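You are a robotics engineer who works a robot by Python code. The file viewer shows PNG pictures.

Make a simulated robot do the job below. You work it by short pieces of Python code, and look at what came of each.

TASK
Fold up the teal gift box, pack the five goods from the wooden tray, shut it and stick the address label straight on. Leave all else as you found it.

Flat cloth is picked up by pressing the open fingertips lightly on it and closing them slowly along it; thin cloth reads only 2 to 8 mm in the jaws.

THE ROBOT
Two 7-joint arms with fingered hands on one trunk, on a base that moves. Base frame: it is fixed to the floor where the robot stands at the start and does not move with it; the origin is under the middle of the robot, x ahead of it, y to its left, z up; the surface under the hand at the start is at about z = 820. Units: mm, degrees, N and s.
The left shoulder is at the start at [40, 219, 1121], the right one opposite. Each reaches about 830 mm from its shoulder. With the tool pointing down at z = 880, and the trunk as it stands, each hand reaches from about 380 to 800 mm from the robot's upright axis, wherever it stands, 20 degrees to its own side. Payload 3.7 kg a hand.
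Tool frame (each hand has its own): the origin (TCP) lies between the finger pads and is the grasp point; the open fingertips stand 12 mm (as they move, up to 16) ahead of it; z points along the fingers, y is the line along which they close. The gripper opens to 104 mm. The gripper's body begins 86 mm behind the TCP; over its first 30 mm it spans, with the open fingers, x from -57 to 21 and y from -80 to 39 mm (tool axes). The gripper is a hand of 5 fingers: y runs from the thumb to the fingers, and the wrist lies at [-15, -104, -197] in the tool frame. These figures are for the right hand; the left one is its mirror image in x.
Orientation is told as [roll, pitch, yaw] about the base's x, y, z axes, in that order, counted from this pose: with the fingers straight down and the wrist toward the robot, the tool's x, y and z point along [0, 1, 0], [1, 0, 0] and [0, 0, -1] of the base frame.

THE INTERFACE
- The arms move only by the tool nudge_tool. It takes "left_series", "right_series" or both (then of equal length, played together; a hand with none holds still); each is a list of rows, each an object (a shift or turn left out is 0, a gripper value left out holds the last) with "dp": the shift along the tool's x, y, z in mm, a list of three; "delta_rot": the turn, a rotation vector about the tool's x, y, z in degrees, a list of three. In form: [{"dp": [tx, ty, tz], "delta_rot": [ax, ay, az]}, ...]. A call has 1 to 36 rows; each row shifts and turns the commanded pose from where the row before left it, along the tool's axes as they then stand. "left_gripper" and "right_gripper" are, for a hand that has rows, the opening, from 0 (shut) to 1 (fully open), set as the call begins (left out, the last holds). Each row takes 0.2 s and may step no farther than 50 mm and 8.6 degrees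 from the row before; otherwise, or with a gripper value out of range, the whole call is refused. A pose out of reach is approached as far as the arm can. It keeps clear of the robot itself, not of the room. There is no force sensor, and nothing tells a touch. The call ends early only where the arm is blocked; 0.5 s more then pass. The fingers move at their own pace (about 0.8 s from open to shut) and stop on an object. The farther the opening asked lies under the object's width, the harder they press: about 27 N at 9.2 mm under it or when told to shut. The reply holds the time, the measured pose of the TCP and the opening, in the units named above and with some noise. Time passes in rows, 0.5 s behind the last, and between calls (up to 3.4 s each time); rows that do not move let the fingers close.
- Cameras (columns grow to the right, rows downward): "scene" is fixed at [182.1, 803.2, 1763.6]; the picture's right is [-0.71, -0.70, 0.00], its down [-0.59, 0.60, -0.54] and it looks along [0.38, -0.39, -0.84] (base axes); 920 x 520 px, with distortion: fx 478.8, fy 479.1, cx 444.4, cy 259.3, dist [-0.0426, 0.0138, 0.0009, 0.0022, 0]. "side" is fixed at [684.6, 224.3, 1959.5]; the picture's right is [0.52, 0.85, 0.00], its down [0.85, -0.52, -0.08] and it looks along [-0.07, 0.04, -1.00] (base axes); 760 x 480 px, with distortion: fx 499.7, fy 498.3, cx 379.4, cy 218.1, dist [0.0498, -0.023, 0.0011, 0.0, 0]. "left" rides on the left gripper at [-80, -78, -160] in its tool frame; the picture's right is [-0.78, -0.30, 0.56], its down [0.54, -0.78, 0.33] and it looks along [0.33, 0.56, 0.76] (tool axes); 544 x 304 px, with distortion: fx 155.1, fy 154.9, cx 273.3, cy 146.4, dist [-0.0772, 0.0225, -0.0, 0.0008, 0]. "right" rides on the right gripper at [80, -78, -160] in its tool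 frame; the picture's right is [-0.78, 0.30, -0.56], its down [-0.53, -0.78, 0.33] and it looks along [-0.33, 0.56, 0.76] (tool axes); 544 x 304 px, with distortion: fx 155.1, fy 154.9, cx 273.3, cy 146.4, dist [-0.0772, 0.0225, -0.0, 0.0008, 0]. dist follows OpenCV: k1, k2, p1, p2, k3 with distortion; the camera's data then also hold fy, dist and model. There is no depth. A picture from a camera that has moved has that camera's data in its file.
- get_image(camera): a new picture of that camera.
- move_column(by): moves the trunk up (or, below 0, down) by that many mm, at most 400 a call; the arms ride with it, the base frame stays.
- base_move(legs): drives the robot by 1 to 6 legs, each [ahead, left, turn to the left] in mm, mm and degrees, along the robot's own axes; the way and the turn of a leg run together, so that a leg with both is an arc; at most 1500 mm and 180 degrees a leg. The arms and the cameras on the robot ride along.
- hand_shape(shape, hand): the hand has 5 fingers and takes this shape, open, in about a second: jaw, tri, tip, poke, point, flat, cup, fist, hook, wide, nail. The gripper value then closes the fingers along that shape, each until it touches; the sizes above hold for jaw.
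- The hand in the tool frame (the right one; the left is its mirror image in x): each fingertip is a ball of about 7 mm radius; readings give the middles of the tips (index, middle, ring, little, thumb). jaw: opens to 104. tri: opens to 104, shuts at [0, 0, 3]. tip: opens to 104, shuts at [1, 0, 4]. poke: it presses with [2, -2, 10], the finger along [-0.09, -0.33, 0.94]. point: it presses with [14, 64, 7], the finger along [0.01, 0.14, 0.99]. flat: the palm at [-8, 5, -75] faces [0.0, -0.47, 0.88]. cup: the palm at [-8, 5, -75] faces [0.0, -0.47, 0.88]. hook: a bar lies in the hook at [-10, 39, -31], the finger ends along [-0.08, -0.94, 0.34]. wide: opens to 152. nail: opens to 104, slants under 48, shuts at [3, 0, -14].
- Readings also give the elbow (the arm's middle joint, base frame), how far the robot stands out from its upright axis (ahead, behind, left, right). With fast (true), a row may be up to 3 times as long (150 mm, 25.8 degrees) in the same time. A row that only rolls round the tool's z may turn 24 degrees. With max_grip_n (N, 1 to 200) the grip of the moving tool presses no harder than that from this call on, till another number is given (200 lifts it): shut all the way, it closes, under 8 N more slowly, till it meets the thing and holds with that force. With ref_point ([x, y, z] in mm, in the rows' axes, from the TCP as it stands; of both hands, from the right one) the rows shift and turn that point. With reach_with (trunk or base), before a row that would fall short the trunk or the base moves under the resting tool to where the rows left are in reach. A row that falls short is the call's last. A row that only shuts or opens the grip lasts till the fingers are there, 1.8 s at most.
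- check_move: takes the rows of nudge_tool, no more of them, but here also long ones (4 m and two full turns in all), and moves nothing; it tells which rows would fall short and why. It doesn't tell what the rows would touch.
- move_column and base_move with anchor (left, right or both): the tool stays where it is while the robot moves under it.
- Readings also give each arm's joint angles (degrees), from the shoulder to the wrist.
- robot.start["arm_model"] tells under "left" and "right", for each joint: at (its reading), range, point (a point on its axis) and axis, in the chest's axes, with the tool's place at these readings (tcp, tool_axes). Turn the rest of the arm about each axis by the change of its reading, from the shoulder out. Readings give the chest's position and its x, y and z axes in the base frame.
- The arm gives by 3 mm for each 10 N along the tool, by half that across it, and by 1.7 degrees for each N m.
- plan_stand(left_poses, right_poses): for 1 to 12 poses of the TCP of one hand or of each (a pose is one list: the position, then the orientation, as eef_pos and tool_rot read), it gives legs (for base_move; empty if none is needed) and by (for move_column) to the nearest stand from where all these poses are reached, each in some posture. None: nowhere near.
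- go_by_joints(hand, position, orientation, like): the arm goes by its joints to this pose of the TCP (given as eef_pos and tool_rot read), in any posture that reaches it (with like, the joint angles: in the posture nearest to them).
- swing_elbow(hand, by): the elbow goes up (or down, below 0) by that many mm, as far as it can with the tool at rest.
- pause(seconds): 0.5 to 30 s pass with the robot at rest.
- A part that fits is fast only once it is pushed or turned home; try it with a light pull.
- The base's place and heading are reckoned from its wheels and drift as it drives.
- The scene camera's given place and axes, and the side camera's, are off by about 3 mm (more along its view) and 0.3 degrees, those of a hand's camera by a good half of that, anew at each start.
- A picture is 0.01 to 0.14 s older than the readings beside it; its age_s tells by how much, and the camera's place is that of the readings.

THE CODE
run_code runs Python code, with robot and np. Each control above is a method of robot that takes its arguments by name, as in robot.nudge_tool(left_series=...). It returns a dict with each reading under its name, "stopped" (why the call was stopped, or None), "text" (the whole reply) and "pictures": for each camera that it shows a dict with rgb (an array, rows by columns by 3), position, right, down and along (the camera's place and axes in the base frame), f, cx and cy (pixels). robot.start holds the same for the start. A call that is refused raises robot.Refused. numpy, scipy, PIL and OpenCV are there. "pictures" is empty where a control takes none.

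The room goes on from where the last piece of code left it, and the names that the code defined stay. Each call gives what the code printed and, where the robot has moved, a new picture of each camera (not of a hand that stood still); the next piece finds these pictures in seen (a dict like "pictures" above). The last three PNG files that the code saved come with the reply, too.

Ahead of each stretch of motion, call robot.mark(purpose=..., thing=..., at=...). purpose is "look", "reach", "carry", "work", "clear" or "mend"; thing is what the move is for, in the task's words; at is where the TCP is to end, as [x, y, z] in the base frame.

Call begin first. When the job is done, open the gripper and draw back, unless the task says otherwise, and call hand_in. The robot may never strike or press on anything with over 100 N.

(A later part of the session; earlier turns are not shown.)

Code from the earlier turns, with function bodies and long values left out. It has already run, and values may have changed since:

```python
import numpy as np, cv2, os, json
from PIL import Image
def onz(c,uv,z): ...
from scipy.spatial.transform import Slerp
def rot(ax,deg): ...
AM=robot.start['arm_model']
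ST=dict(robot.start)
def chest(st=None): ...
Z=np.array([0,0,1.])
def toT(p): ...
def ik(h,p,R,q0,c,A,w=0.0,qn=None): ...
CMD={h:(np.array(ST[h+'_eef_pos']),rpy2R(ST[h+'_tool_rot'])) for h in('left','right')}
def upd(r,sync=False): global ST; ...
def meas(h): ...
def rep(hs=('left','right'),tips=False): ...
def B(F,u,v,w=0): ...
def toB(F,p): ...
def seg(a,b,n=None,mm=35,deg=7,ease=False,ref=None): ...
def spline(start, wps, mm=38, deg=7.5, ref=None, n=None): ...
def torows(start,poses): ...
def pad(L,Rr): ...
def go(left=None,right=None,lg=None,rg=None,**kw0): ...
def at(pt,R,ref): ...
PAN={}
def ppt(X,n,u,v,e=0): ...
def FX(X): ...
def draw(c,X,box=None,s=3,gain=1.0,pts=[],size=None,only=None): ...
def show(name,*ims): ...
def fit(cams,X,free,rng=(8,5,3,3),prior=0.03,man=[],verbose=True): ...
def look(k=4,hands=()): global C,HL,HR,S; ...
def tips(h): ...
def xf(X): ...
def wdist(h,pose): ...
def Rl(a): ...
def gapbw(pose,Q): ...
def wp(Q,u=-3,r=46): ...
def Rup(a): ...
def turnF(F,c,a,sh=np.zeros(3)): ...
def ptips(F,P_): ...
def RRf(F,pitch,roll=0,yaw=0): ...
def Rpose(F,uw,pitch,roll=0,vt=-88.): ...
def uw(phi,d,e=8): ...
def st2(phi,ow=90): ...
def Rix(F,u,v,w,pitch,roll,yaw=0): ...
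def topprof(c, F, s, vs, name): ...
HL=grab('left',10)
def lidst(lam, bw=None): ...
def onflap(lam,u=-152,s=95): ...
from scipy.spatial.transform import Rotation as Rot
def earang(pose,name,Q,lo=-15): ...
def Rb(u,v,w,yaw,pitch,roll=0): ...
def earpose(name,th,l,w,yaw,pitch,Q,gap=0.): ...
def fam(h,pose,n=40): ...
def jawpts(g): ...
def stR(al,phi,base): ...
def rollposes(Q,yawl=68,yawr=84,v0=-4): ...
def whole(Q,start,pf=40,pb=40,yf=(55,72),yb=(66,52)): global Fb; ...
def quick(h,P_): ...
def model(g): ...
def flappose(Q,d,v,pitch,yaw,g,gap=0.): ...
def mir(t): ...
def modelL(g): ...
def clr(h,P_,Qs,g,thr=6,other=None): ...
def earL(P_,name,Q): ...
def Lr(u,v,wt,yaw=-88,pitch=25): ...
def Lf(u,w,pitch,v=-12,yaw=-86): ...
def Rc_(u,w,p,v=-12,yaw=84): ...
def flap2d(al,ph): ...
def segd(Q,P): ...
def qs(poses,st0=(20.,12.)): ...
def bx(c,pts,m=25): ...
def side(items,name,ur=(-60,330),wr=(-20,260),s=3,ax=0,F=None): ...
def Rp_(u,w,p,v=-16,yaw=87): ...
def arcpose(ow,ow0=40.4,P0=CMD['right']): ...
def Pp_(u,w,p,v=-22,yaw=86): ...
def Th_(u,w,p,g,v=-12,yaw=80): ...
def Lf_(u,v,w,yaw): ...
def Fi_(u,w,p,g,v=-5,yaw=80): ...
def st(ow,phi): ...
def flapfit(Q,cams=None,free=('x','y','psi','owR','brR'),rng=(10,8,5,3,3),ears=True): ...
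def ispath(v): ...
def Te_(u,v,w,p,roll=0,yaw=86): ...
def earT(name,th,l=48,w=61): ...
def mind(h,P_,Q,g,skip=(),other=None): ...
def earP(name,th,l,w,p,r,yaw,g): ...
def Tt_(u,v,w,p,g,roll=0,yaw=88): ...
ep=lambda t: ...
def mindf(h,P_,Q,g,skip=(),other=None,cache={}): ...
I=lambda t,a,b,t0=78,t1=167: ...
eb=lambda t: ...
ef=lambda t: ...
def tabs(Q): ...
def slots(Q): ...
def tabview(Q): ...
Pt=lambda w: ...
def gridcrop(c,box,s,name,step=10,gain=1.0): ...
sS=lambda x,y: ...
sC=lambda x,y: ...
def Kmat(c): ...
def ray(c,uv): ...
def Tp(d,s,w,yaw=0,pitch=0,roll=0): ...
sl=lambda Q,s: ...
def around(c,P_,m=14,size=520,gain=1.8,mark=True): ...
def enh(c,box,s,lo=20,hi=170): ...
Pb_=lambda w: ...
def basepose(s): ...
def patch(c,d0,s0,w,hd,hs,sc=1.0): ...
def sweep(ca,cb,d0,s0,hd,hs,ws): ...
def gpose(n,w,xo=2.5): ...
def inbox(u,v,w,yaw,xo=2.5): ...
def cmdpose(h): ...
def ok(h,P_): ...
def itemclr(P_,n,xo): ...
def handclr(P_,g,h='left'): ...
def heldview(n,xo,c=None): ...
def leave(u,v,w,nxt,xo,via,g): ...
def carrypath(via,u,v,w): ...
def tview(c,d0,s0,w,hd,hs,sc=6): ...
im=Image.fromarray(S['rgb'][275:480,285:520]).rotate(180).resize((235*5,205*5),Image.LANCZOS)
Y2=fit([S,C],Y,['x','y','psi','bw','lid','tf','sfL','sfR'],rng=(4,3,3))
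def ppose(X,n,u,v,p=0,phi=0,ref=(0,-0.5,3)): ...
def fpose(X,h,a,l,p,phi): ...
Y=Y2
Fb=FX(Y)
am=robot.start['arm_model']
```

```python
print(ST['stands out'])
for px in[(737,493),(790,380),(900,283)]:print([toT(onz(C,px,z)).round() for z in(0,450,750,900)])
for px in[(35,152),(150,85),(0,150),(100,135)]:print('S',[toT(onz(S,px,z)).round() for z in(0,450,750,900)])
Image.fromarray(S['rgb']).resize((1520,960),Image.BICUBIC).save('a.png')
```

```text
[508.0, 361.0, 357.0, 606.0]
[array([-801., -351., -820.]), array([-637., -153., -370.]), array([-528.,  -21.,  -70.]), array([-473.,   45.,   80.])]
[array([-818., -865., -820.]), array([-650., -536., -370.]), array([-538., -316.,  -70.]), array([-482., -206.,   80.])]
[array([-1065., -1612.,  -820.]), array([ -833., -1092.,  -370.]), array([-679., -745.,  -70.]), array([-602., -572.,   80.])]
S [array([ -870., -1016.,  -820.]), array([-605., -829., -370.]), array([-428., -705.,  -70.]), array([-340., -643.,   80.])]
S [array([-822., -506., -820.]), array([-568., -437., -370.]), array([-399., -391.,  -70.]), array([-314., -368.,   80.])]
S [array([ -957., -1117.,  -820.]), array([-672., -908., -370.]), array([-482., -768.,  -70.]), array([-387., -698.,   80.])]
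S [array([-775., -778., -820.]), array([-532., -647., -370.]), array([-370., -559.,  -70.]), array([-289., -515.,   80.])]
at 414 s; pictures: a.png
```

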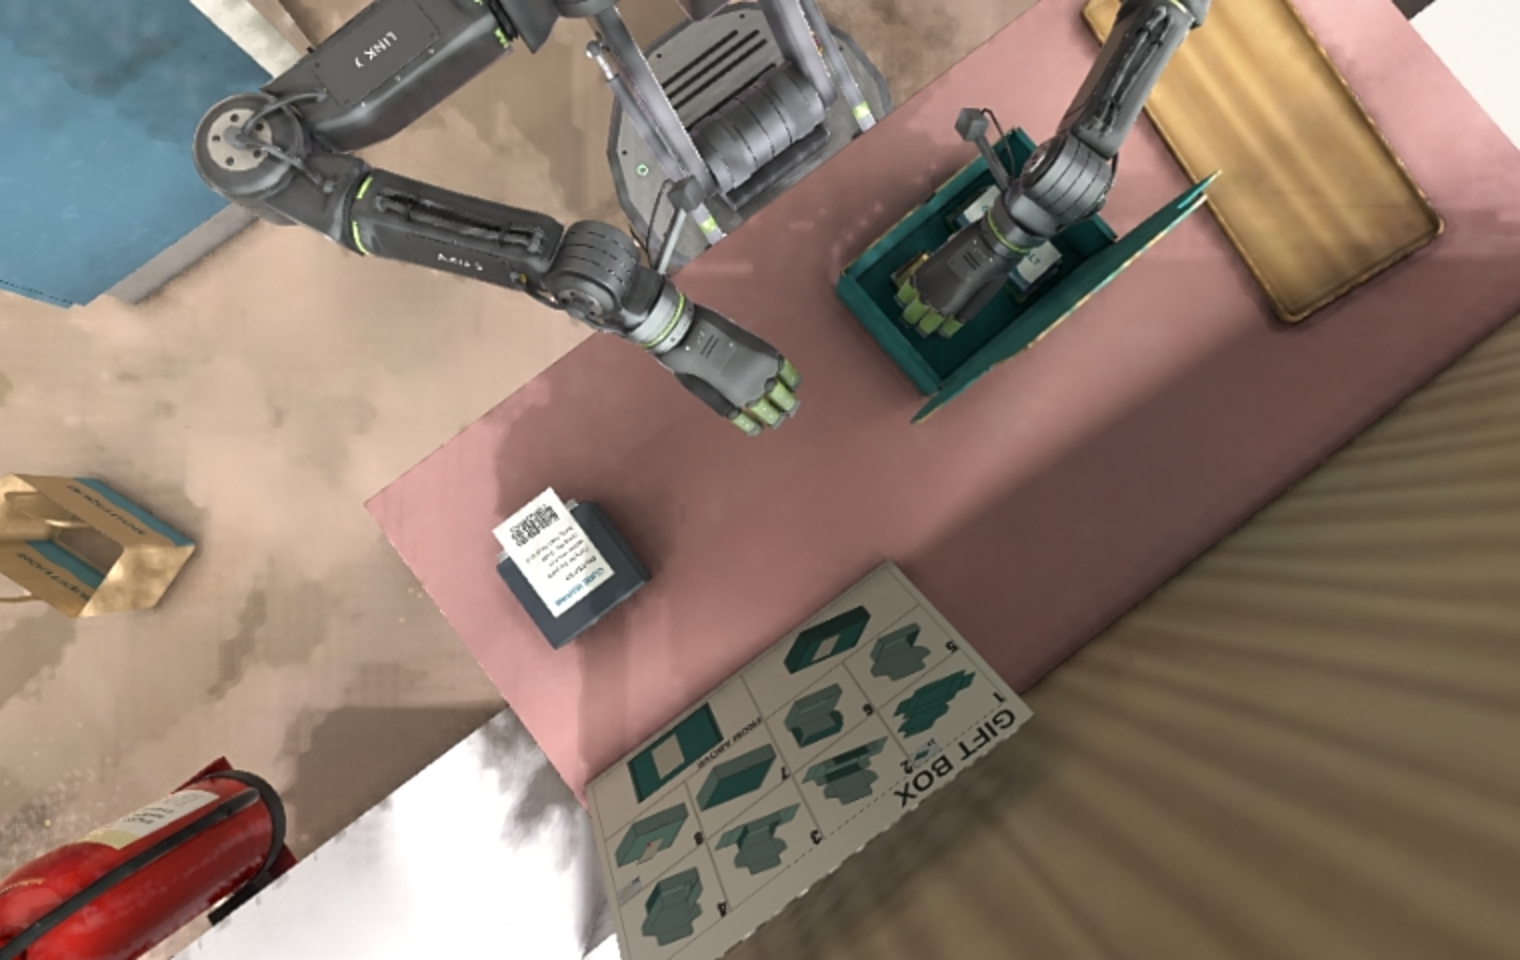

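```python
def stand(back,dz=0):
    c,A=chest();b=np.array(ST['robot x, y, heading']);h=Y['psi']
    v0=toB(Fb,[b[0],b[1],820])[1];nb=B(Fb,0,v0-back);return np.array([nb[0],nb[1],c[2]+dz]),rot(Z,h-b[2])@A
def track(h,P_,c,A,q0=None):
    lo,hi=np.array(AM[h]['range']).T;q=np.array(q0 if q0 is not None else ST[h+'_joint angles']);out=[]
    for p,R in P_:
        for k in range(2):q,e,el=ik(h,p,R,q,c,A,0.05)
        out.append((q.copy(),e,el))
    m=np.array([np.minimum(q-lo,hi-q) for q,e,el in out]);return out,m.min(0).round(),round(max(e for q,e,el in out),1)
def tuckpath(X,h,taus,phis,u=5,vv=374.5):return [ppose({**X,'tf':t},'tf',u*(1 if h=='right' else -1),vv,0,f) for t,f in zip(taus,phis)]
TA=np.linspace(Y['tf'],104,14);TPH=np.linspace(-12,24,14)
A_F,L_F,P_F=42,122,48
def flapstates(X,gend=45):
    th=list(np.linspace(0,91,12))+[91]*7;l0=X['lid'];l1=180-X['bw']-gend
    ld=[l0]*9+[l0+1,l0+3,l0+6]+list(np.linspace(l0+6,l1,8)[1:]);ph=list(np.linspace(-10,20,12))+[20]*7
    return [({**X,'sfL':t,'sfR':t,'lid':l},f) for t,l,f in zip(th,ld,ph)]
FS=flapstates({**Y,'tf':52})
for back in(0,60,90,120,150):
    c,A=stand(back);print('back',back)
    for h in('right','left'):
        o,m,e=track(h,tuckpath(Y,h,TA,TPH),c,A,[67,38,-63,80,61,-52,12] if h=='left' else None);print(' tuck',h,m,e,o[0][0].round(),o[-1][0].round())
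        o,m,e=track(h,[fpose(X,h,A_F,L_F,P_F,f) for X,f in FS],c,A,o[0][0]);print(' flap',h,m,e,o[0][0].round(),o[11][0].round(),o[-1][0].round(),toT(o[-1][2]).round())
```

```text
back 0
 tuck right [52. 36. 33. 16. 93.  1. 58.] 0.0 [118.  17. -95.  93.  71. -80.  78.] [  74.   18. -105.  121.  -45. -109.   91.]
 flap right [60. 28. 56.  4. 91.  0.  0.] 63.7 [ 94.  62. -91. 110.  73. -39.  78.] [  85.   31.  -77.  125.   46. -115.  172.] [ -6.  13. -45. 134. -70. -71. 146.] [-214. -142.    3.]
 tuck left [ 70.  37.  42.  15. 116.   2.  72.] 0.0 [  94.   14.  -64.   94.   48. -102.   65.] [  72.   19. -103.  122.  -47. -108.   90.]
 flap left [59. 28. 71.  3. 95.  0.  0.] 61.9 [ 56.  54. -41. 111.  66. -60.  67.] [  85.   32.  -76.  126.   46. -115.  172.] [ -7.  13. -44. 135. -69. -71. 146.] [-242.  409.    5.]
back 60
 tuck right [55. 36. 40. 26. 94. 13. 67.] 0.0 [115.  13. -96.  77.  70. -75.  68.] [  78.   19. -105.  111.  -39. -101.  100.]
 flap right [76. 41. 58. 14. 84.  0.  2.] 0.0 [ 92.  54. -89.  95.  80. -38.  67.] [  87.   30.  -79.  113.   44. -109.  168.] [ 10.  18. -48. 126. -58. -79. 151.] [-185. -171.   17.]
 tuck left [ 76.  34.  53.  26. 117.  17.  80.] 0.0 [ 94.  11. -65.  78.  46. -93.  57.] [ 67.  21. -94. 112. -47. -93.  92.]
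 flap left [68. 31. 81. 13. 97.  0. 13.] 10.7 [ 61.  46. -43.  96.  67. -59.  58.] [  76.   28.  -66.  113.   35. -115.  159.] [  2.  10. -39. 127. -61. -69. 145.] [-252.  397.    4.]
back 90
 tuck right [57. 33. 43. 32. 93. 19. 70.] 0.0 [113.  10. -97.  68.  71. -72.  63.] [  77.   19. -103.  106.  -39.  -95.  101.]
 flap right [77. 50. 59. 19. 79.  4.  4.] 0.1 [ 91.  49. -87.  87.  85. -38.  60.] [  87.   29.  -79.  106.   42. -105.  163.] [ 28.  27. -62. 122. -48. -90. 162.] [-134. -211.   63.]
 tuck left [ 76.  31.  57.  31. 117.  24.  79.] 0.0 [ 94.   8. -64.  70.  45. -89.  52.] [ 66.  21. -90. 106. -47. -87.  93.]
 flap left [86. 46. 87. 18. 96.  1. 15.] 0.0 [ 63.  41. -43.  87.  68. -59.  53.] [  71.   24.  -59.  106.   27. -114.  150.] [ 20.  23. -53. 122. -52. -83. 157.] [-198.  462.   41.]
back 120
 tuck right [58. 29. 45. 38. 92. 25. 69.] 0.0 [111.   6. -97.  58.  72. -69.  56.] [  76.   18. -100.  100.  -39.  -89.  103.]
 flap right [77. 48. 59. 25. 75.  9.  7.] 0.1 [ 89.  44. -85.  78.  89. -39.  53.] [  87.   27.  -79.   99.   41. -101.  160.] [ 30.  25. -60. 116. -46. -87. 163.] [-153. -205.   67.]
 tuck left [ 75.  28.  60.  38. 117.  30.  77.] 0.0 [ 95.   5. -64.  59.  45. -84.  47.] [ 65.  20. -87. 100. -47. -82.  95.]
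 flap left [88. 44. 89. 24. 96.  5. 16.] 0.0 [ 66.  37. -44.  78.  68. -59.  47.] [  71.   22.  -58.   99.   25. -110.  146.] [ 22.  21. -50. 117. -50. -79. 156.] [-216.  450.   42.]
back 150
 tuck right [60. 24. 48. 42. 90. 31. 67.] 0.0 [109.   1. -96.  44.  74. -66.  48.] [ 76.  17. -98.  93. -40. -83. 105.]
 flap right [77. 47. 59. 31. 71. 14.  9.] 0.1 [ 88.  39. -82.  68.  93. -40.  45.] [ 87.  25. -79.  91.  41. -97. 156.] [ 33.  24. -58. 111. -44. -83. 163.] [-171. -199.   72.]
 tuck left [ 73.  23.  62.  44. 116.  36.  75.] 0.0 [ 97.  -0. -64.  46.  45. -78.  42.] [ 65.  18. -85.  94. -48. -76.  97.]
 flap left [90. 41. 90. 30. 94.  9. 16.] 0.0 [ 69.  32. -44.  68.  70. -58.  41.] [  72.   20.  -57.   92.   23. -106.  142.] [ 24.  18. -47. 111. -48. -76. 156.] [-233.  439.   45.]
at 414 s; pictures: none, as the robot has not moved
```

```python
def flapstates(X,gend=45,ph1=25):
    th=list(np.linspace(0,91,12))+[91]*7;l0=X['lid'];l1=180-X['bw']-gend
    ld=[l0]*9+[l0+1,l0+3,l0+6]+list(np.linspace(l0+6,l1,8)[1:]);ph=list(np.linspace(-8,ph1,12))+[ph1]*7
    return [({**X,'sfL':t,'sfR':t,'lid':l},f) for t,l,f in zip(th,ld,ph)]
FS=flapstates({**Y,'tf':52})
for back in(110,150):
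  for dz in(-120,-60,0,60):
    c,A=stand(back,dz)
    for pf in(40,48):
        h='right'
        o0,m0,e0=track(h,tuckpath(Y,h,TA,TPH),c,A)
        o,m,e=track(h,[fpose(X,h,A_F,L_F,pf,f) for X,f in FS],c,A,o0[0][0]);print(back,dz,pf,'tuck',m0.min(),e0,' flap',m,e,o[11][0].round(),o[-1][0].round(),toT(o[11][2]).round())
```

```text
110 -120 40 tuck 21.0 0.0  flap [65. 54. 64. 15. 65. 10.  4.] 0.1 [103.  31. -81. 102.  51. -98. 160.] [ 46.  32. -64. 128. -36. -93. 160.] [ -26. -226.  261.]
110 -120 48 tuck 21.0 0.0  flap [60. 52. 61. 14. 68.  8.  2.] 0.1 [109.  29. -86.  96.  63. -96. 157.] [  56.   33.  -68.  130.  -21. -101.  161.] [ -31. -218.  292.]
110 -60 40 tuck 23.0 0.0  flap [73. 52. 62. 18. 66. 12.  7.] 0.1 [ 91.  31. -77. 106.  41. -99. 161.] [ 32.  29. -58. 123. -47. -82. 162.] [ -19. -228.  264.]
110 -60 48 tuck 23.0 0.0  flap [69. 54. 61. 17. 71. 11.  3.] 0.1 [ 99.  31. -83. 100.  54. -96. 160.] [ 42.  32. -64. 126. -33. -92. 161.] [ -21. -224.  301.]
110 0 40 tuck 23.0 0.0  flap [80. 48. 60. 22. 67. 15.  5.] 0.0 [ 77.  31. -72. 108.  29. -99. 159.] [ 19.  25. -52. 116. -58. -71. 167.] [ -24. -226.  260.]
110 0 48 tuck 23.0 0.0  flap [77. 52. 59. 20. 73. 14.  7.] 0.1 [ 87.  31. -78. 103.  44. -97. 160.] [ 28.  29. -58. 120. -44. -82. 163.] [ -18. -225.  303.]
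110 60 40 tuck 25.0 0.0  flap [71. 37. 57. 27. 66. 18.  1.] 0.0 [ 63.  29. -66. 108.  17. -97. 156.] [  5.  14. -38. 107. -73. -53. 171.] [ -41. -219.  256.]
110 60 48 tuck 25.0 0.0  flap [82. 47. 56. 26. 74. 18.  6.] 0.0 [ 74.  30. -73. 103.  33. -97. 158.] [ 16.  24. -52. 112. -54. -70. 166.] [ -26. -222.  303.]
150 -120 40 tuck 12.0 13.9  flap [68. 51. 68. 23. 66. 17.  9.] 0.0 [100.  28. -78.  93.  47. -94. 154.] [ 46.  29. -59. 120. -35. -85. 160.] [ -55. -211.  248.]
150 -120 48 tuck 12.0 13.9  flap [63. 49. 64. 22. 70. 15.  5.] 0.1 [106.  26. -83.  85.  59. -94. 151.] [ 57.  32. -66. 122. -19. -94. 162.] [ -58. -200.  277.]
150 -60 40 tuck 18.0 0.0  flap [73. 50. 63. 26. 63. 19.  9.] 0.0 [ 91.  29. -77.  97.  40. -93. 157.] [ 34.  27. -55. 115. -45. -77. 163.] [ -53. -216.  264.]
150 -60 48 tuck 18.0 0.0  flap [69. 50. 62. 25. 68. 18.  7.] 0.1 [ 98.  27. -83.  90.  53. -92. 154.] [ 44.  30. -62. 119. -31. -86. 162.] [ -53. -209.  298.]
150 0 40 tuck 24.0 0.0  flap [80. 45. 61. 30. 62. 21.  5.] 0.0 [ 79.  28. -73.  98.  29. -93. 156.] [ 23.  22. -49. 108. -56. -66. 167.] [ -57. -215.  267.]
150 0 48 tuck 24.0 0.0  flap [77. 50. 60. 28. 68. 20.  9.] 0.0 [ 87.  28. -79.  93.  43. -92. 156.] [ 31.  27. -56. 113. -41. -77. 163.] [ -51. -211.  306.]
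150 60 40 tuck 27.0 0.0  flap [75. 34. 59. 35. 60. 24.  1.] 0.0 [ 67.  27. -67.  98.  19. -91. 154.] [  9.  11. -34.  99. -73. -49. 171.] [ -70. -209.  268.]
150 60 48 tuck 27.0 0.0  flap [83. 45. 58. 34. 68. 24.  5.] 0.0 [ 76.  27. -75.  93.  34. -91. 155.] [ 20.  22. -49. 105. -52. -66. 167.] [ -57. -210.  312.]
at 414 s; pictures: none, as the robot has not moved
```

```python
P_=spline(CMD['left'],[inbox(47,-5,60,-90,5),inbox(38,-8,95,-89,5),inbox(20,-12,120,-86,5)],mm=40)
print(handclr(P_,0.58));ok('left',P_)
robot.mark(purpose='clear',thing='soap',at=[float(x) for x in P_[-1][0]])
go(left=[CMD['left']],lg=0.58);go(left=P_)
b0,Rb0=basepose(ST);c_,_=stand(130);d=Rb0.T@(np.r_[c_[:2],0]-b0);turn=Y['psi']-ST['robot x, y, heading'][2];print(d,turn)
oldCMD=dict(CMD)
robot.mark(purpose='reach',thing='gift box lid',at=[float(x) for x in ppt(Y,'tf',5,374)])
r=upd(robot.base_move(legs=[[float(d[0]),float(d[1]),float(turn)]]))
print(r['text'][:1500])
b1,Rb1=basepose(ST)
for h in CMD:
    p,R=oldCMD[h];CMD[h]=(b1+Rb1@Rb0.T@(p-b0),Rb1@Rb0.T@R);print(h,CMD[h][0],cmdpose(h)[0])
rep()
```

```text
[15, 35, 48]
[-127.29714627  -61.10874959    0.        ] 2.6641707227929246
t: 418.7
left_eef_pos: [433.7, 492.1, 945.0]
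left_tool_rot: [0.0, -0.9, -74.7]
left_width: 60.5
left_shape: jaw
left_fingertips: [[-6.1, 36.8, 4.3], [10.8, 36.5, 3.7], [27.0, 38.2, 1.6], [41.9, 40.3, -12.6], [0.5, -38.3, 3.1]]
left_joint angles: [74.1, 21.0, -68.6, 98.1, 84.0, -69.5, -11.0]
left_elbow: [280.9, 847.2, 1060.4]
right_eef_pos: [464.0, 244.2, 987.9]
right_tool_rot: [0.3, -18.3, 28.5]
right_width: 21.4
right_shape: jaw
right_fingertips: [[6.0, 16.5, 3.9], [-11.4, 16.9, 3.8], [-28.8, 17.5, 0.0], [-42.6, 20.2, -12.0], [-0.3, -18.3, 3.5]]
right_joint angles: [110.1, 94.2, -107.5, 131.0, 69.3, -40.7, 26.3]
right_elbow: [108.3, -40.5, 1128.9]
trunk travel left (down, up): [-373.0, 98.0]
robot x, y, heading: [-5.5, 487.1, 8.6]
stands out: [500.0, 361.0, 382.0, 606.0]
chest position: [-5.7, 483.7, 1135.8]
chest axes: [[0.9894, 0.1453, -0.0003], [-0.1453, 0.9894, 0.0022], [0.0006, -0.0021, 1.0]]
left [431.42543555 497.22442852 943.69954354] [434.11599689 493.38245662 945.46344143]
right [464.16575939 247.76281001 987.60088171] [465.45282245 244.77982353 988.20898892]
t 418.7 stopped None
left [433.7 492.1 945. ] [0.0, -0.9, -74.7] err [ 2.3 -5.1  1.3] [-0.  0.  0.] w 60.5 q [ 74  21 -69  98  84 -70 -11]
right [464.  244.2 987.9] [0.3, -18.3, 28.5] err [-0.2 -3.6  0.3] [ 0.4 -0.1  0.2] w 21.4 q [ 110   94 -108  131   69  -41   26]
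at 419 s; pictures: scene, right, left, side
```

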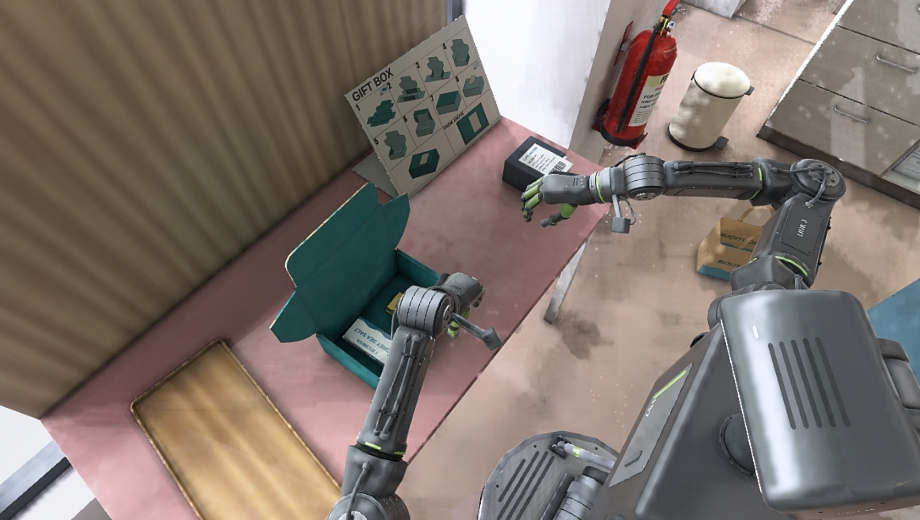

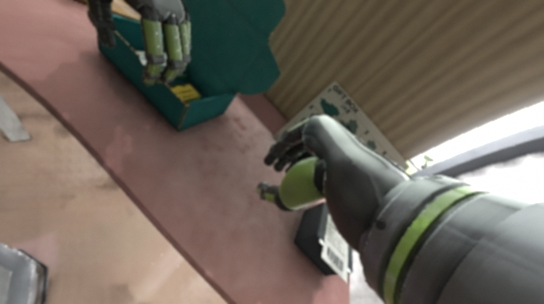

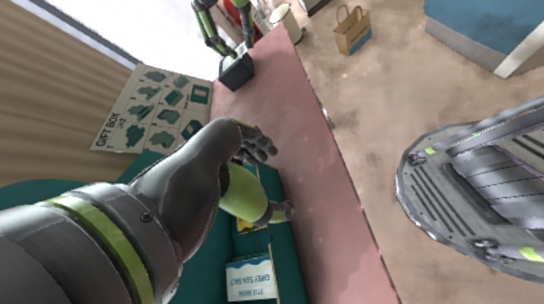

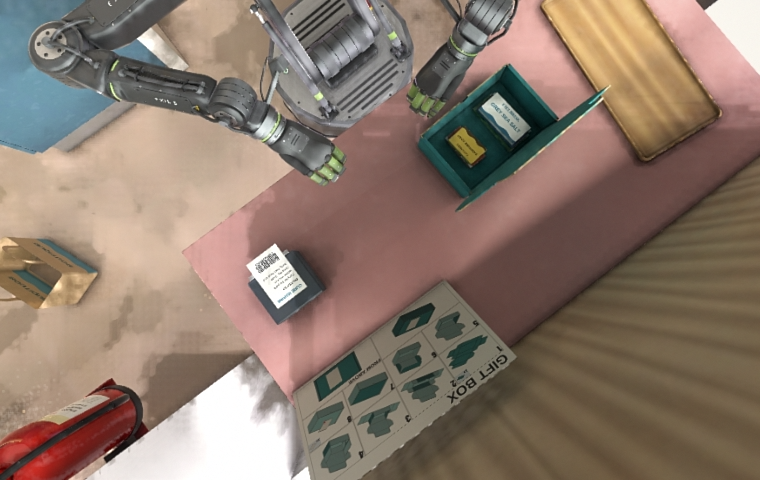

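```python
r=robot.check_move(left_series=[{'dp':[0,0,0]}]);print(r['text'][:1200])
look(6,('left','right'))
tl,tr=tips('left'),tips('right')
show('a.png',draw(S,Y,box=bx(S,np.array(tl),28),size=500,only=[],pts=tl,gain=1.4),draw(S,Y,box=bx(S,np.array(tr),28),size=500,only=[],pts=tr,gain=1.4),draw(C,Y,box=bx(C,np.array(tr),28),size=500,only=[],pts=tr,gain=1.4))
show('b.png',draw(HR,Y,box=[70,0,310,150],s=5,only=['lid','sfR','fw','owR','brR']))
Y2=fit([S,C],Y,['x','y','psi','bw','lid','tf','sfL','sfR'],rng=(4,3,3))
```

```text
every row is in reach
left fingertips at the last pose, as now bent (base frame): [[438.0, 456.0, 942.0], [455.0, 461.0, 942.0], [470.0, 464.0, 945.0], [485.0, 466.0, 959.0], [424.0, 530.0, 941.0]]
{'x': (565.3, 0.2), 'y': (574.1, 0.1), 'psi': (8.5, 0.1), 'bw': (85.3, 0.3), 'lid': (0.6, 0.4), 'tf': (2.4, 0.3), 'sfL': (0.3, 0.5), 'sfR': (1.2, 0.4)} n [284, 206] med 0.32 table [201.9 154.5]
at 419 s; pictures: scene, side, a.png, b.png
```

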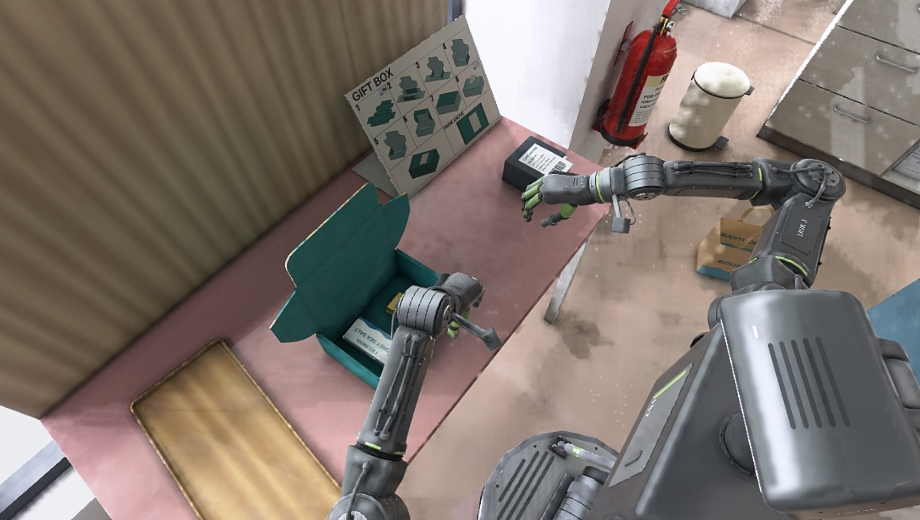

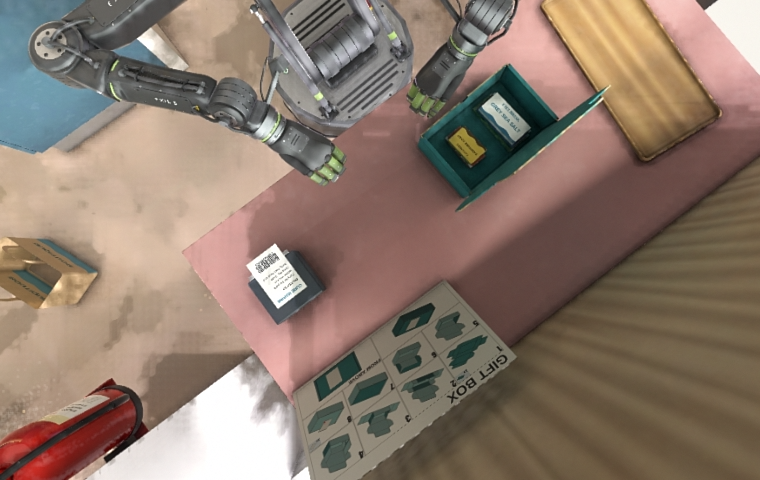

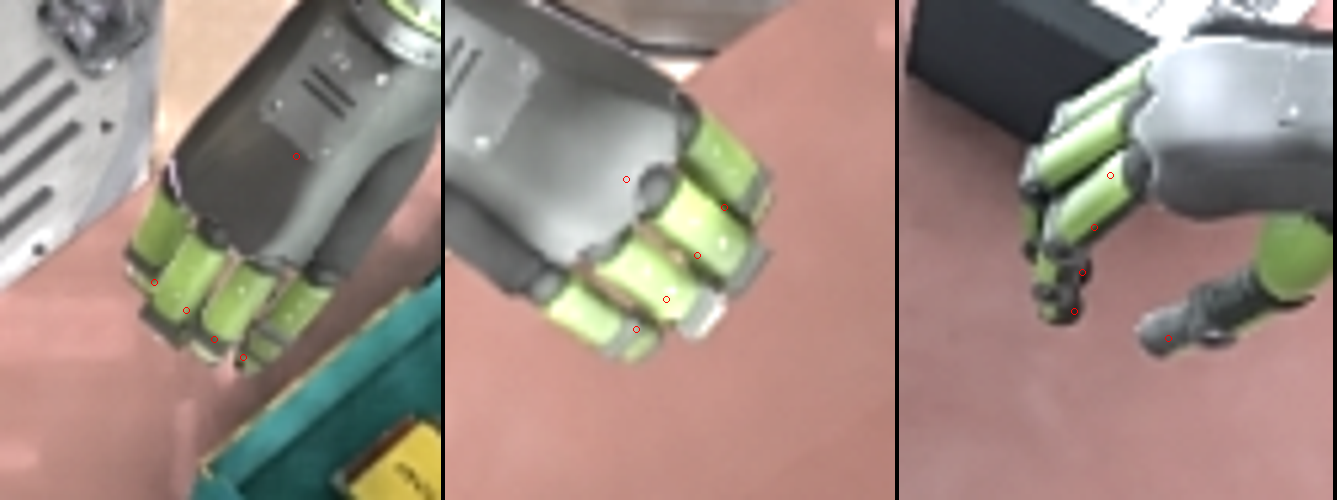

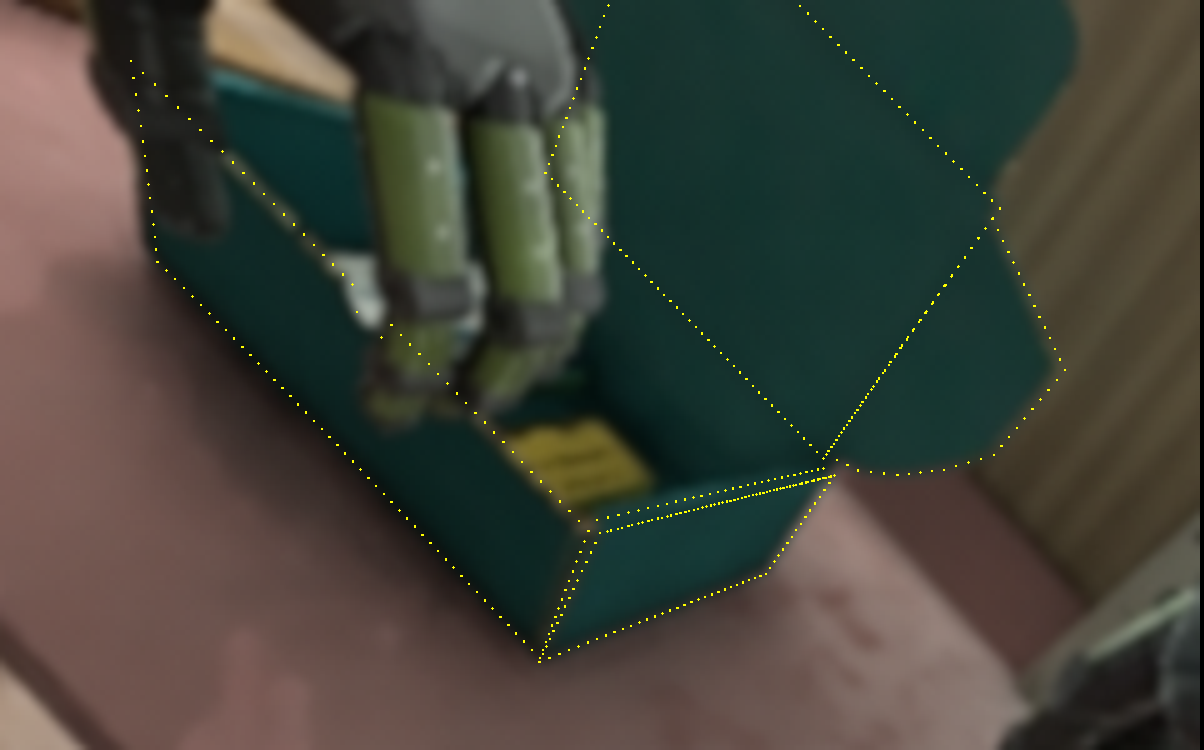

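```python
Yh=fit([HR,HL],Y,['x','y','z'],rng=(4,3,3))
Y=Y2;Fb=FX(Y)
for h in CMD:CMD[h]=(cmdpose(h)[0],CMD[h][1])
def back_(P,d):return (P[0]-P[1][:,2]*d,P[1])
def Bp(u,v,w,pitch=0,roll=0,yaw=0):return (B(Fb,u,v,w),RRf(Fb,pitch,roll,yaw))
def mixR(Ra,Rb,t):return Slerp([0,1],Rot.from_matrix([Ra,Rb]))(t).as_matrix()
print(toB(Fb,CMD['left'][0]),toB(Fb,CMD['right'][0]))
TP=tuckpath(Y,'right',TA,TPH);T0=TP[0]
FS=flapstates({**Y,'tf':52});L0=fpose(FS[0][0],'left',A_F,L_F,P_F,FS[0][1]);LW=back_(L0,55)
print(toB(Fb,T0[0]),toB(Fb,LW[0]))
PR=spline(CMD['right'],[(B(Fb,170,-50,290),mixR(CMD['right'][1],T0[1],.5)),(B(Fb,45,62,352),mixR(CMD['right'][1],T0[1],.9)),back_(T0,45)],mm=40,n=17)
PL=spline(CMD['left'],[(B(Fb,-90,-125,165),mixR(CMD['left'][1],LW[1],.4)),(B(Fb,-195,0,235),mixR(CMD['left'][1],LW[1],.8)),LW],mm=40,n=17)
print([round(mindf('right',p,Y,0.4,other=(l,0.45))[0]) for p,l in zip(PR,PL)],[round(mindf('left',p,Y,0.45)[0]) for p in PL])
print(quick('right',PR+[T0]+TP[1:]));print(quick('left',PL+[L0]+[fpose(X,'left',A_F,L_F,P_F,f) for X,f in FS[1:]]))
print([np.round([np.linalg.norm(r['dp']),np.linalg.norm(r['delta_rot'])]).tolist() for r in torows(CMD['left'],PL)][:3])
print([round(mindf('right',p,{**Y,'tf':t},0.02,skip=[('','tf')],other=(LW,0.45))[0]) for p,t in zip(TP,TA)])
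```

```text
{'x': (565.9, 0.2), 'y': (577.1, 0.2), 'z': (-0.7, 0.2)} n [223, 85] med 0.15 table [202.8 157.4]
[  60.43138692 -141.65478082  125.46344143] [ 310.93521835 -147.40771535  168.20898892]
[  5.          97.91103733 299.82399614] [-194.47844554   89.10346238  247.57101169]
[99, 99, 99, 99, 99, 99, 99, 99, 99, 84, 69, 55, 43, 37, 33, 30, 30] [47, 49, 53, 57, 62, 68, 74, 80, 91, 96, 81, 73, 61, 48, 33, 26, 35]
right hand would fall short: row 25, 26, 27, 28, 29, 30, 31 (row 25: the arm would meet the other arm; short by 7.0 mm and 4.0 degrees; the last pose is in reach with the trunk moved by -200.0 mm; with reach_wi
every row is in reach
[[25.0, 6.0], [24.0, 6.0], [24.0, 6.0]]
[51, 51, 52, 52, 51, 51, 50, 50, 50, 49, 49, 48, 48, 47]
at 419 s; pictures: scene, side
```

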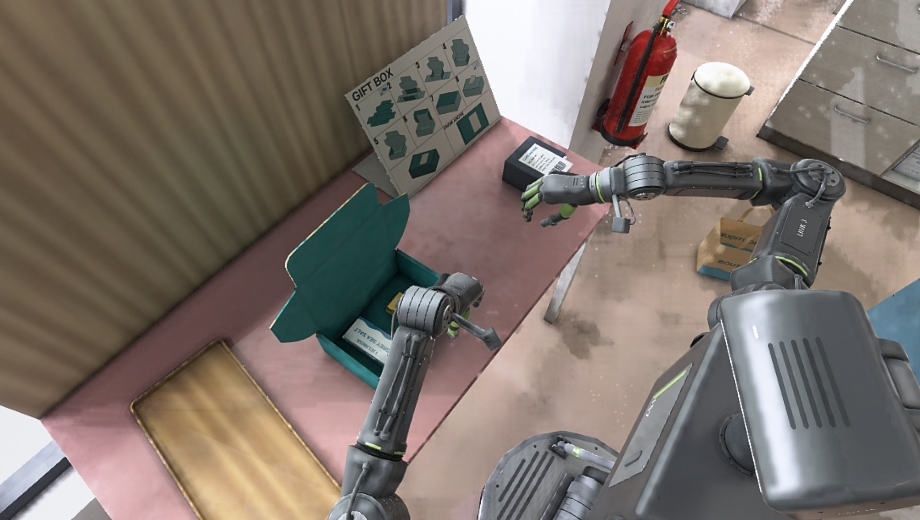

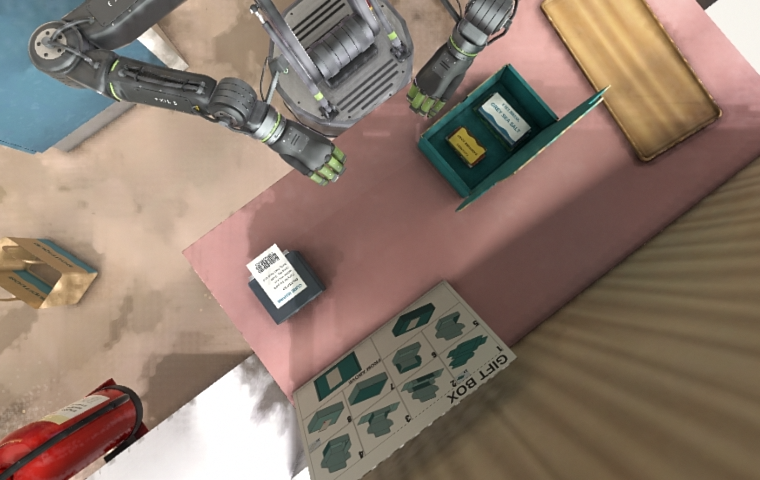

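```python
for h,c in(('left',HL),('right',HR)):
    p,R=CMD[h];print(h,(c['position']-(p+R@np.array([-80 if h=='left' else 80,-78,-160]))).round(1),(meas(h)[0]-p).round(1))
def quick2(PL,PR):
    PL,PR=pad(PL,PR);r=robot.check_move(left_series=torows(CMD['left'],PL),right_series=torows(CMD['right'],PR));return r['text'].split('\n')[0][:400]
def ok2(PL,PR):
    t=quick2(PL[:36],PR[:36]);assert t.startswith('every'),t
print(quick2(PL,PR+[T0]+TP[1:]))
```

```text
left [-0.7  1.   0.6] [-0.4 -1.3 -0.5]
right [-0.7 -1.6 -0.2] [-1.5 -0.6 -0.3]
every row is in reach
at 419 s; pictures: scene, side
```

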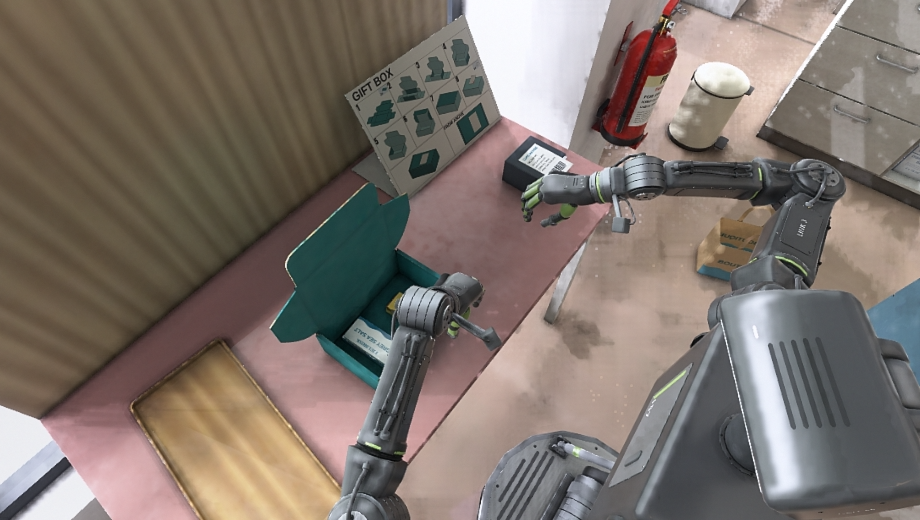

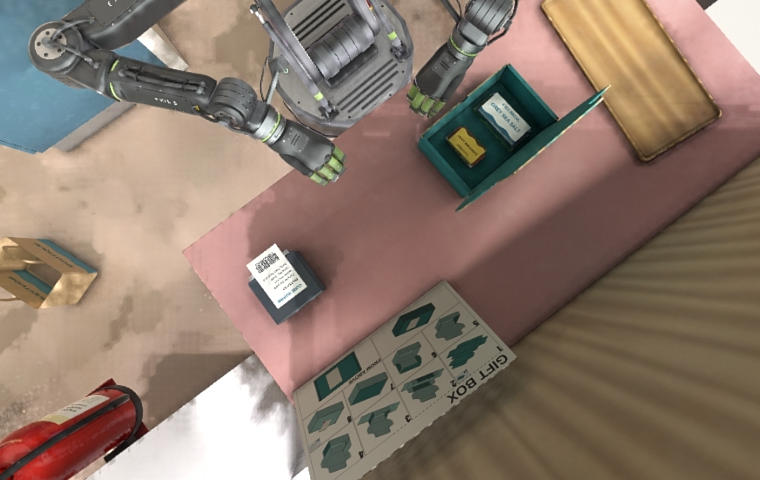

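```python
robot.mark(purpose='reach',thing='tuck flap of the gift box lid',at=[float(x) for x in T0[0]])
go(left=PL,right=PR,lg=0.35,rg=0.35);rep()
look(5,('left','right'))
for h in CMD:print(h,(cmdpose(h)[0]-CMD[h][0]).round(1))
on=['lid','tf','sfL','sfR','fw','brL','brR']
Image.fromarray(np.vstack([draw(HR,Y,box=[0,0,544,304],s=2.2,only=on),draw(HL,Y,box=[0,0,544,304],s=2.2,only=on)])).save('a.png')
tl,tr=tips('left'),tips('right')
show('b.png',draw(C,Y,box=bx(C,np.array(tl),28),size=500,only=on,pts=tl,gain=1.4),draw(C,Y,box=bx(C,np.array(tr),28),size=500,only=on,pts=tr,gain=1.4))
for c in(HR,HL):fit([c],Y,['x','y','z'],rng=(4,3,3))
```

```text
t 423.4 stopped None
left [ 625.5  781.5 1066.6] [-42.4, -1.7, 13.8] err [ 0.8  1.9 -1. ] [-0.5 -0.  -0.1] w 35.3 q [ 77  42 -54  72  83 -59  41]
right [ 653.8  582.6 1166.9] [0.1, -10.4, 8.6] err [-1.3  0.1  2.8] [ 0.1 -0.3  0.1] w 36.6 q [116   4 -96  53  77 -71  52]
left [ 0.   1.1 -0.8]
right [-2.2 -0.4  1.6]
{'x': (566.8, 0.2), 'y': (575.7, 0.1), 'z': (-2.9, 0.4)} n [176] med 0.29 table [203.6 155.9]
{'x': (560.8, 0.1), 'y': (574.5, 0.2), 'z': (3.8, 0.2)} n [228] med 0.18 table [197.5 155.4]
at 423 s; pictures: scene, right, left, side, a.png, b.png
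```

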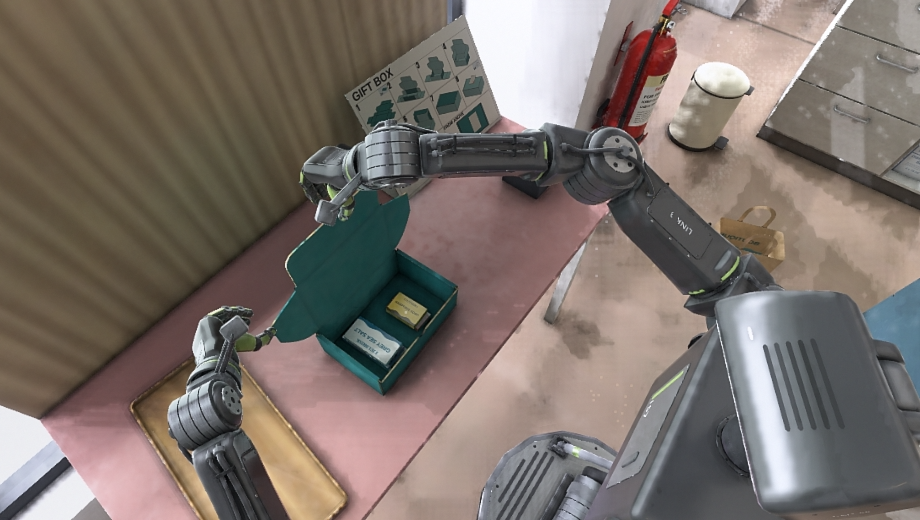

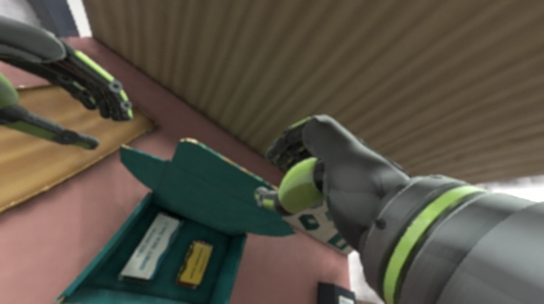

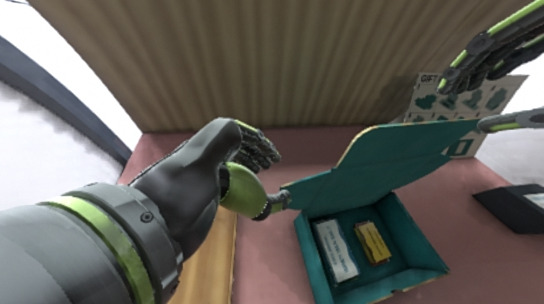

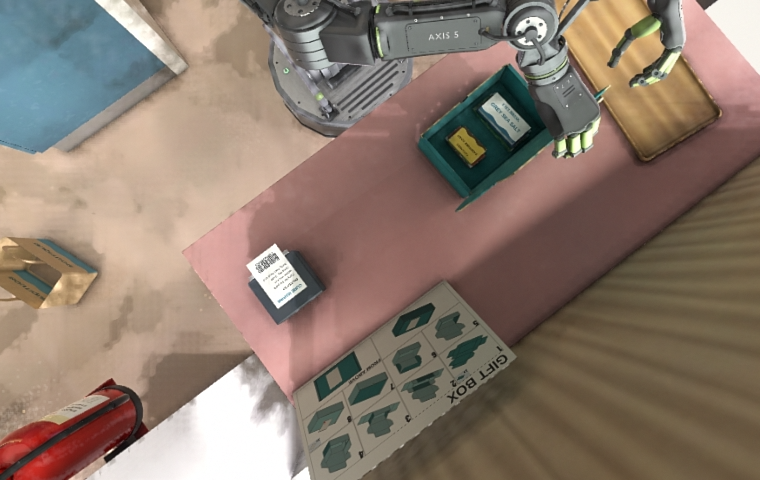

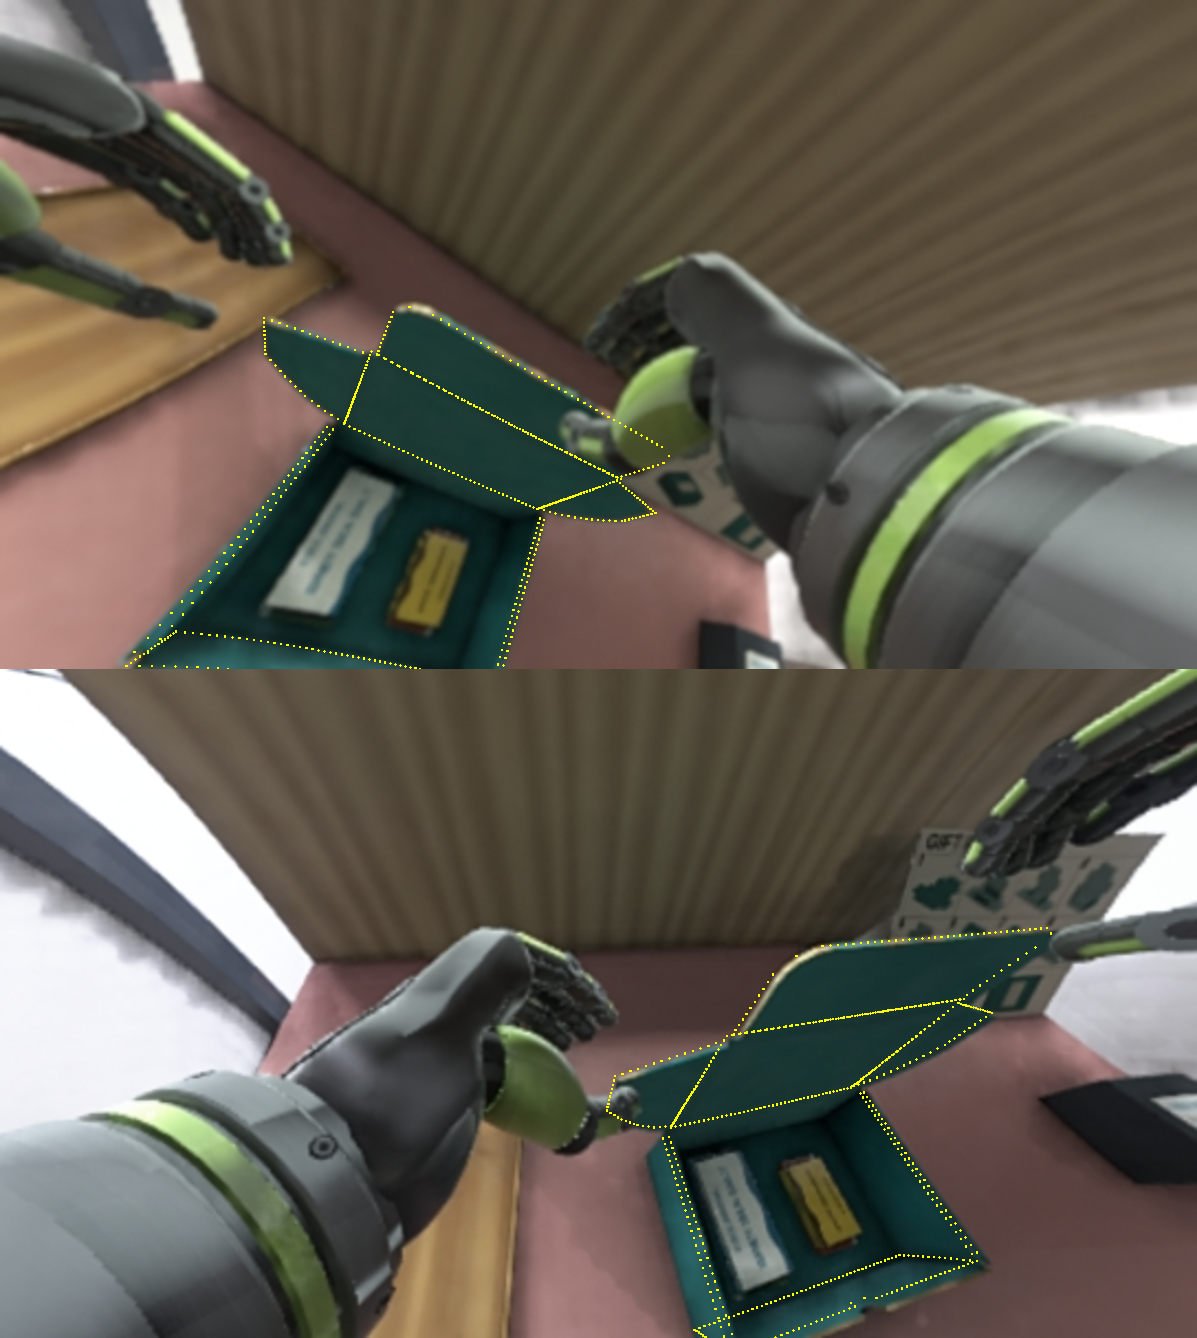

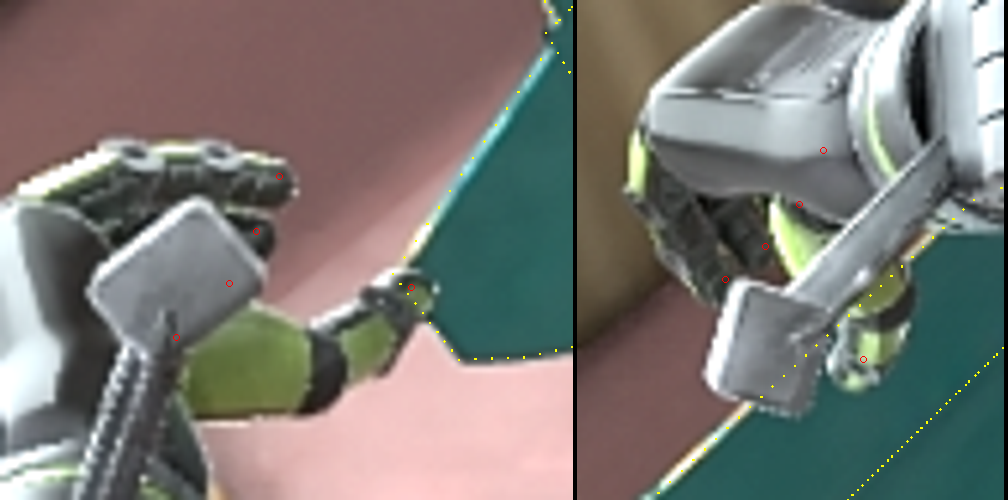

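```python
for h in CMD:CMD[h]=(cmdpose(h)[0],CMD[h][1])
P_=seg(CMD['right'],T0,n=2);ok('right',P_+TP[1:])
go(right=P_,rg=0.22)
go(right=[T0],rg=0.0,max_grip_n=15);rep(('right',),True)
robot.mark(purpose='work',thing='tuck flap of the gift box lid',at=[float(x) for x in TP[-1][0]])
go(right=TP[1:8]);rep(('right',),True)
look(4,('left','right'))
X={**Y,'tf':TA[7]}
Y2=fit([S,C],X,['x','y','psi','bw','lid','tf','sfL','sfR'],rng=(6,4,3,3))
show('a.png',draw(S,Y2,size=450,only=on),draw(C,Y2,size=450,only=on),draw(HL,Y2,box=[250,40,500,304],size=450,only=on))
```

```text
t 426.3 stopped None
right [ 662.6  584.7 1119.2] [0.0, -10.5, 8.8] err [-0.3  1.1 -0.6] [ 0.1 -0.4  0.3] w 0.0 q [ 113    6 -100   57   75  -67   56]
   tips [[6.6, 4.2, 2.6], [-9.6, 4.0, 3.9], [-26.3, 5.8, 1.0], [-43.4, 8.9, -12.8], [0.0, -9.9, 2.8]]
t 428.2 stopped None
right [ 611.1  576.8 1101.5] [-0.3, -46.0, 9.0] err [-0.7  0.8  6. ] [-0.1 -0.5  0.3] w 0.0 q [ 113   16 -112  101   22  -76  108]
   tips [[6.1, 4.9, 4.1], [-11.3, 5.5, 4.4], [-27.5, 5.6, 0.1], [-43.1, 8.4, -11.1], [-0.2, -7.9, 2.6]]
{'x': (580.6, 0.2), 'y': (575.7, 0.1), 'psi': (8.7, 0.1), 'bw': (77.1, 0.2), 'lid': (15.6, 0.2), 'tf': (54.4, 0.6), 'sfL': (11.5, 0.5), 'sfR': (15.0, 0.7)} n [373, 122] med 0.33 table [217.3 154.5]
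at 428 s; pictures: scene, right, side, a.png
```

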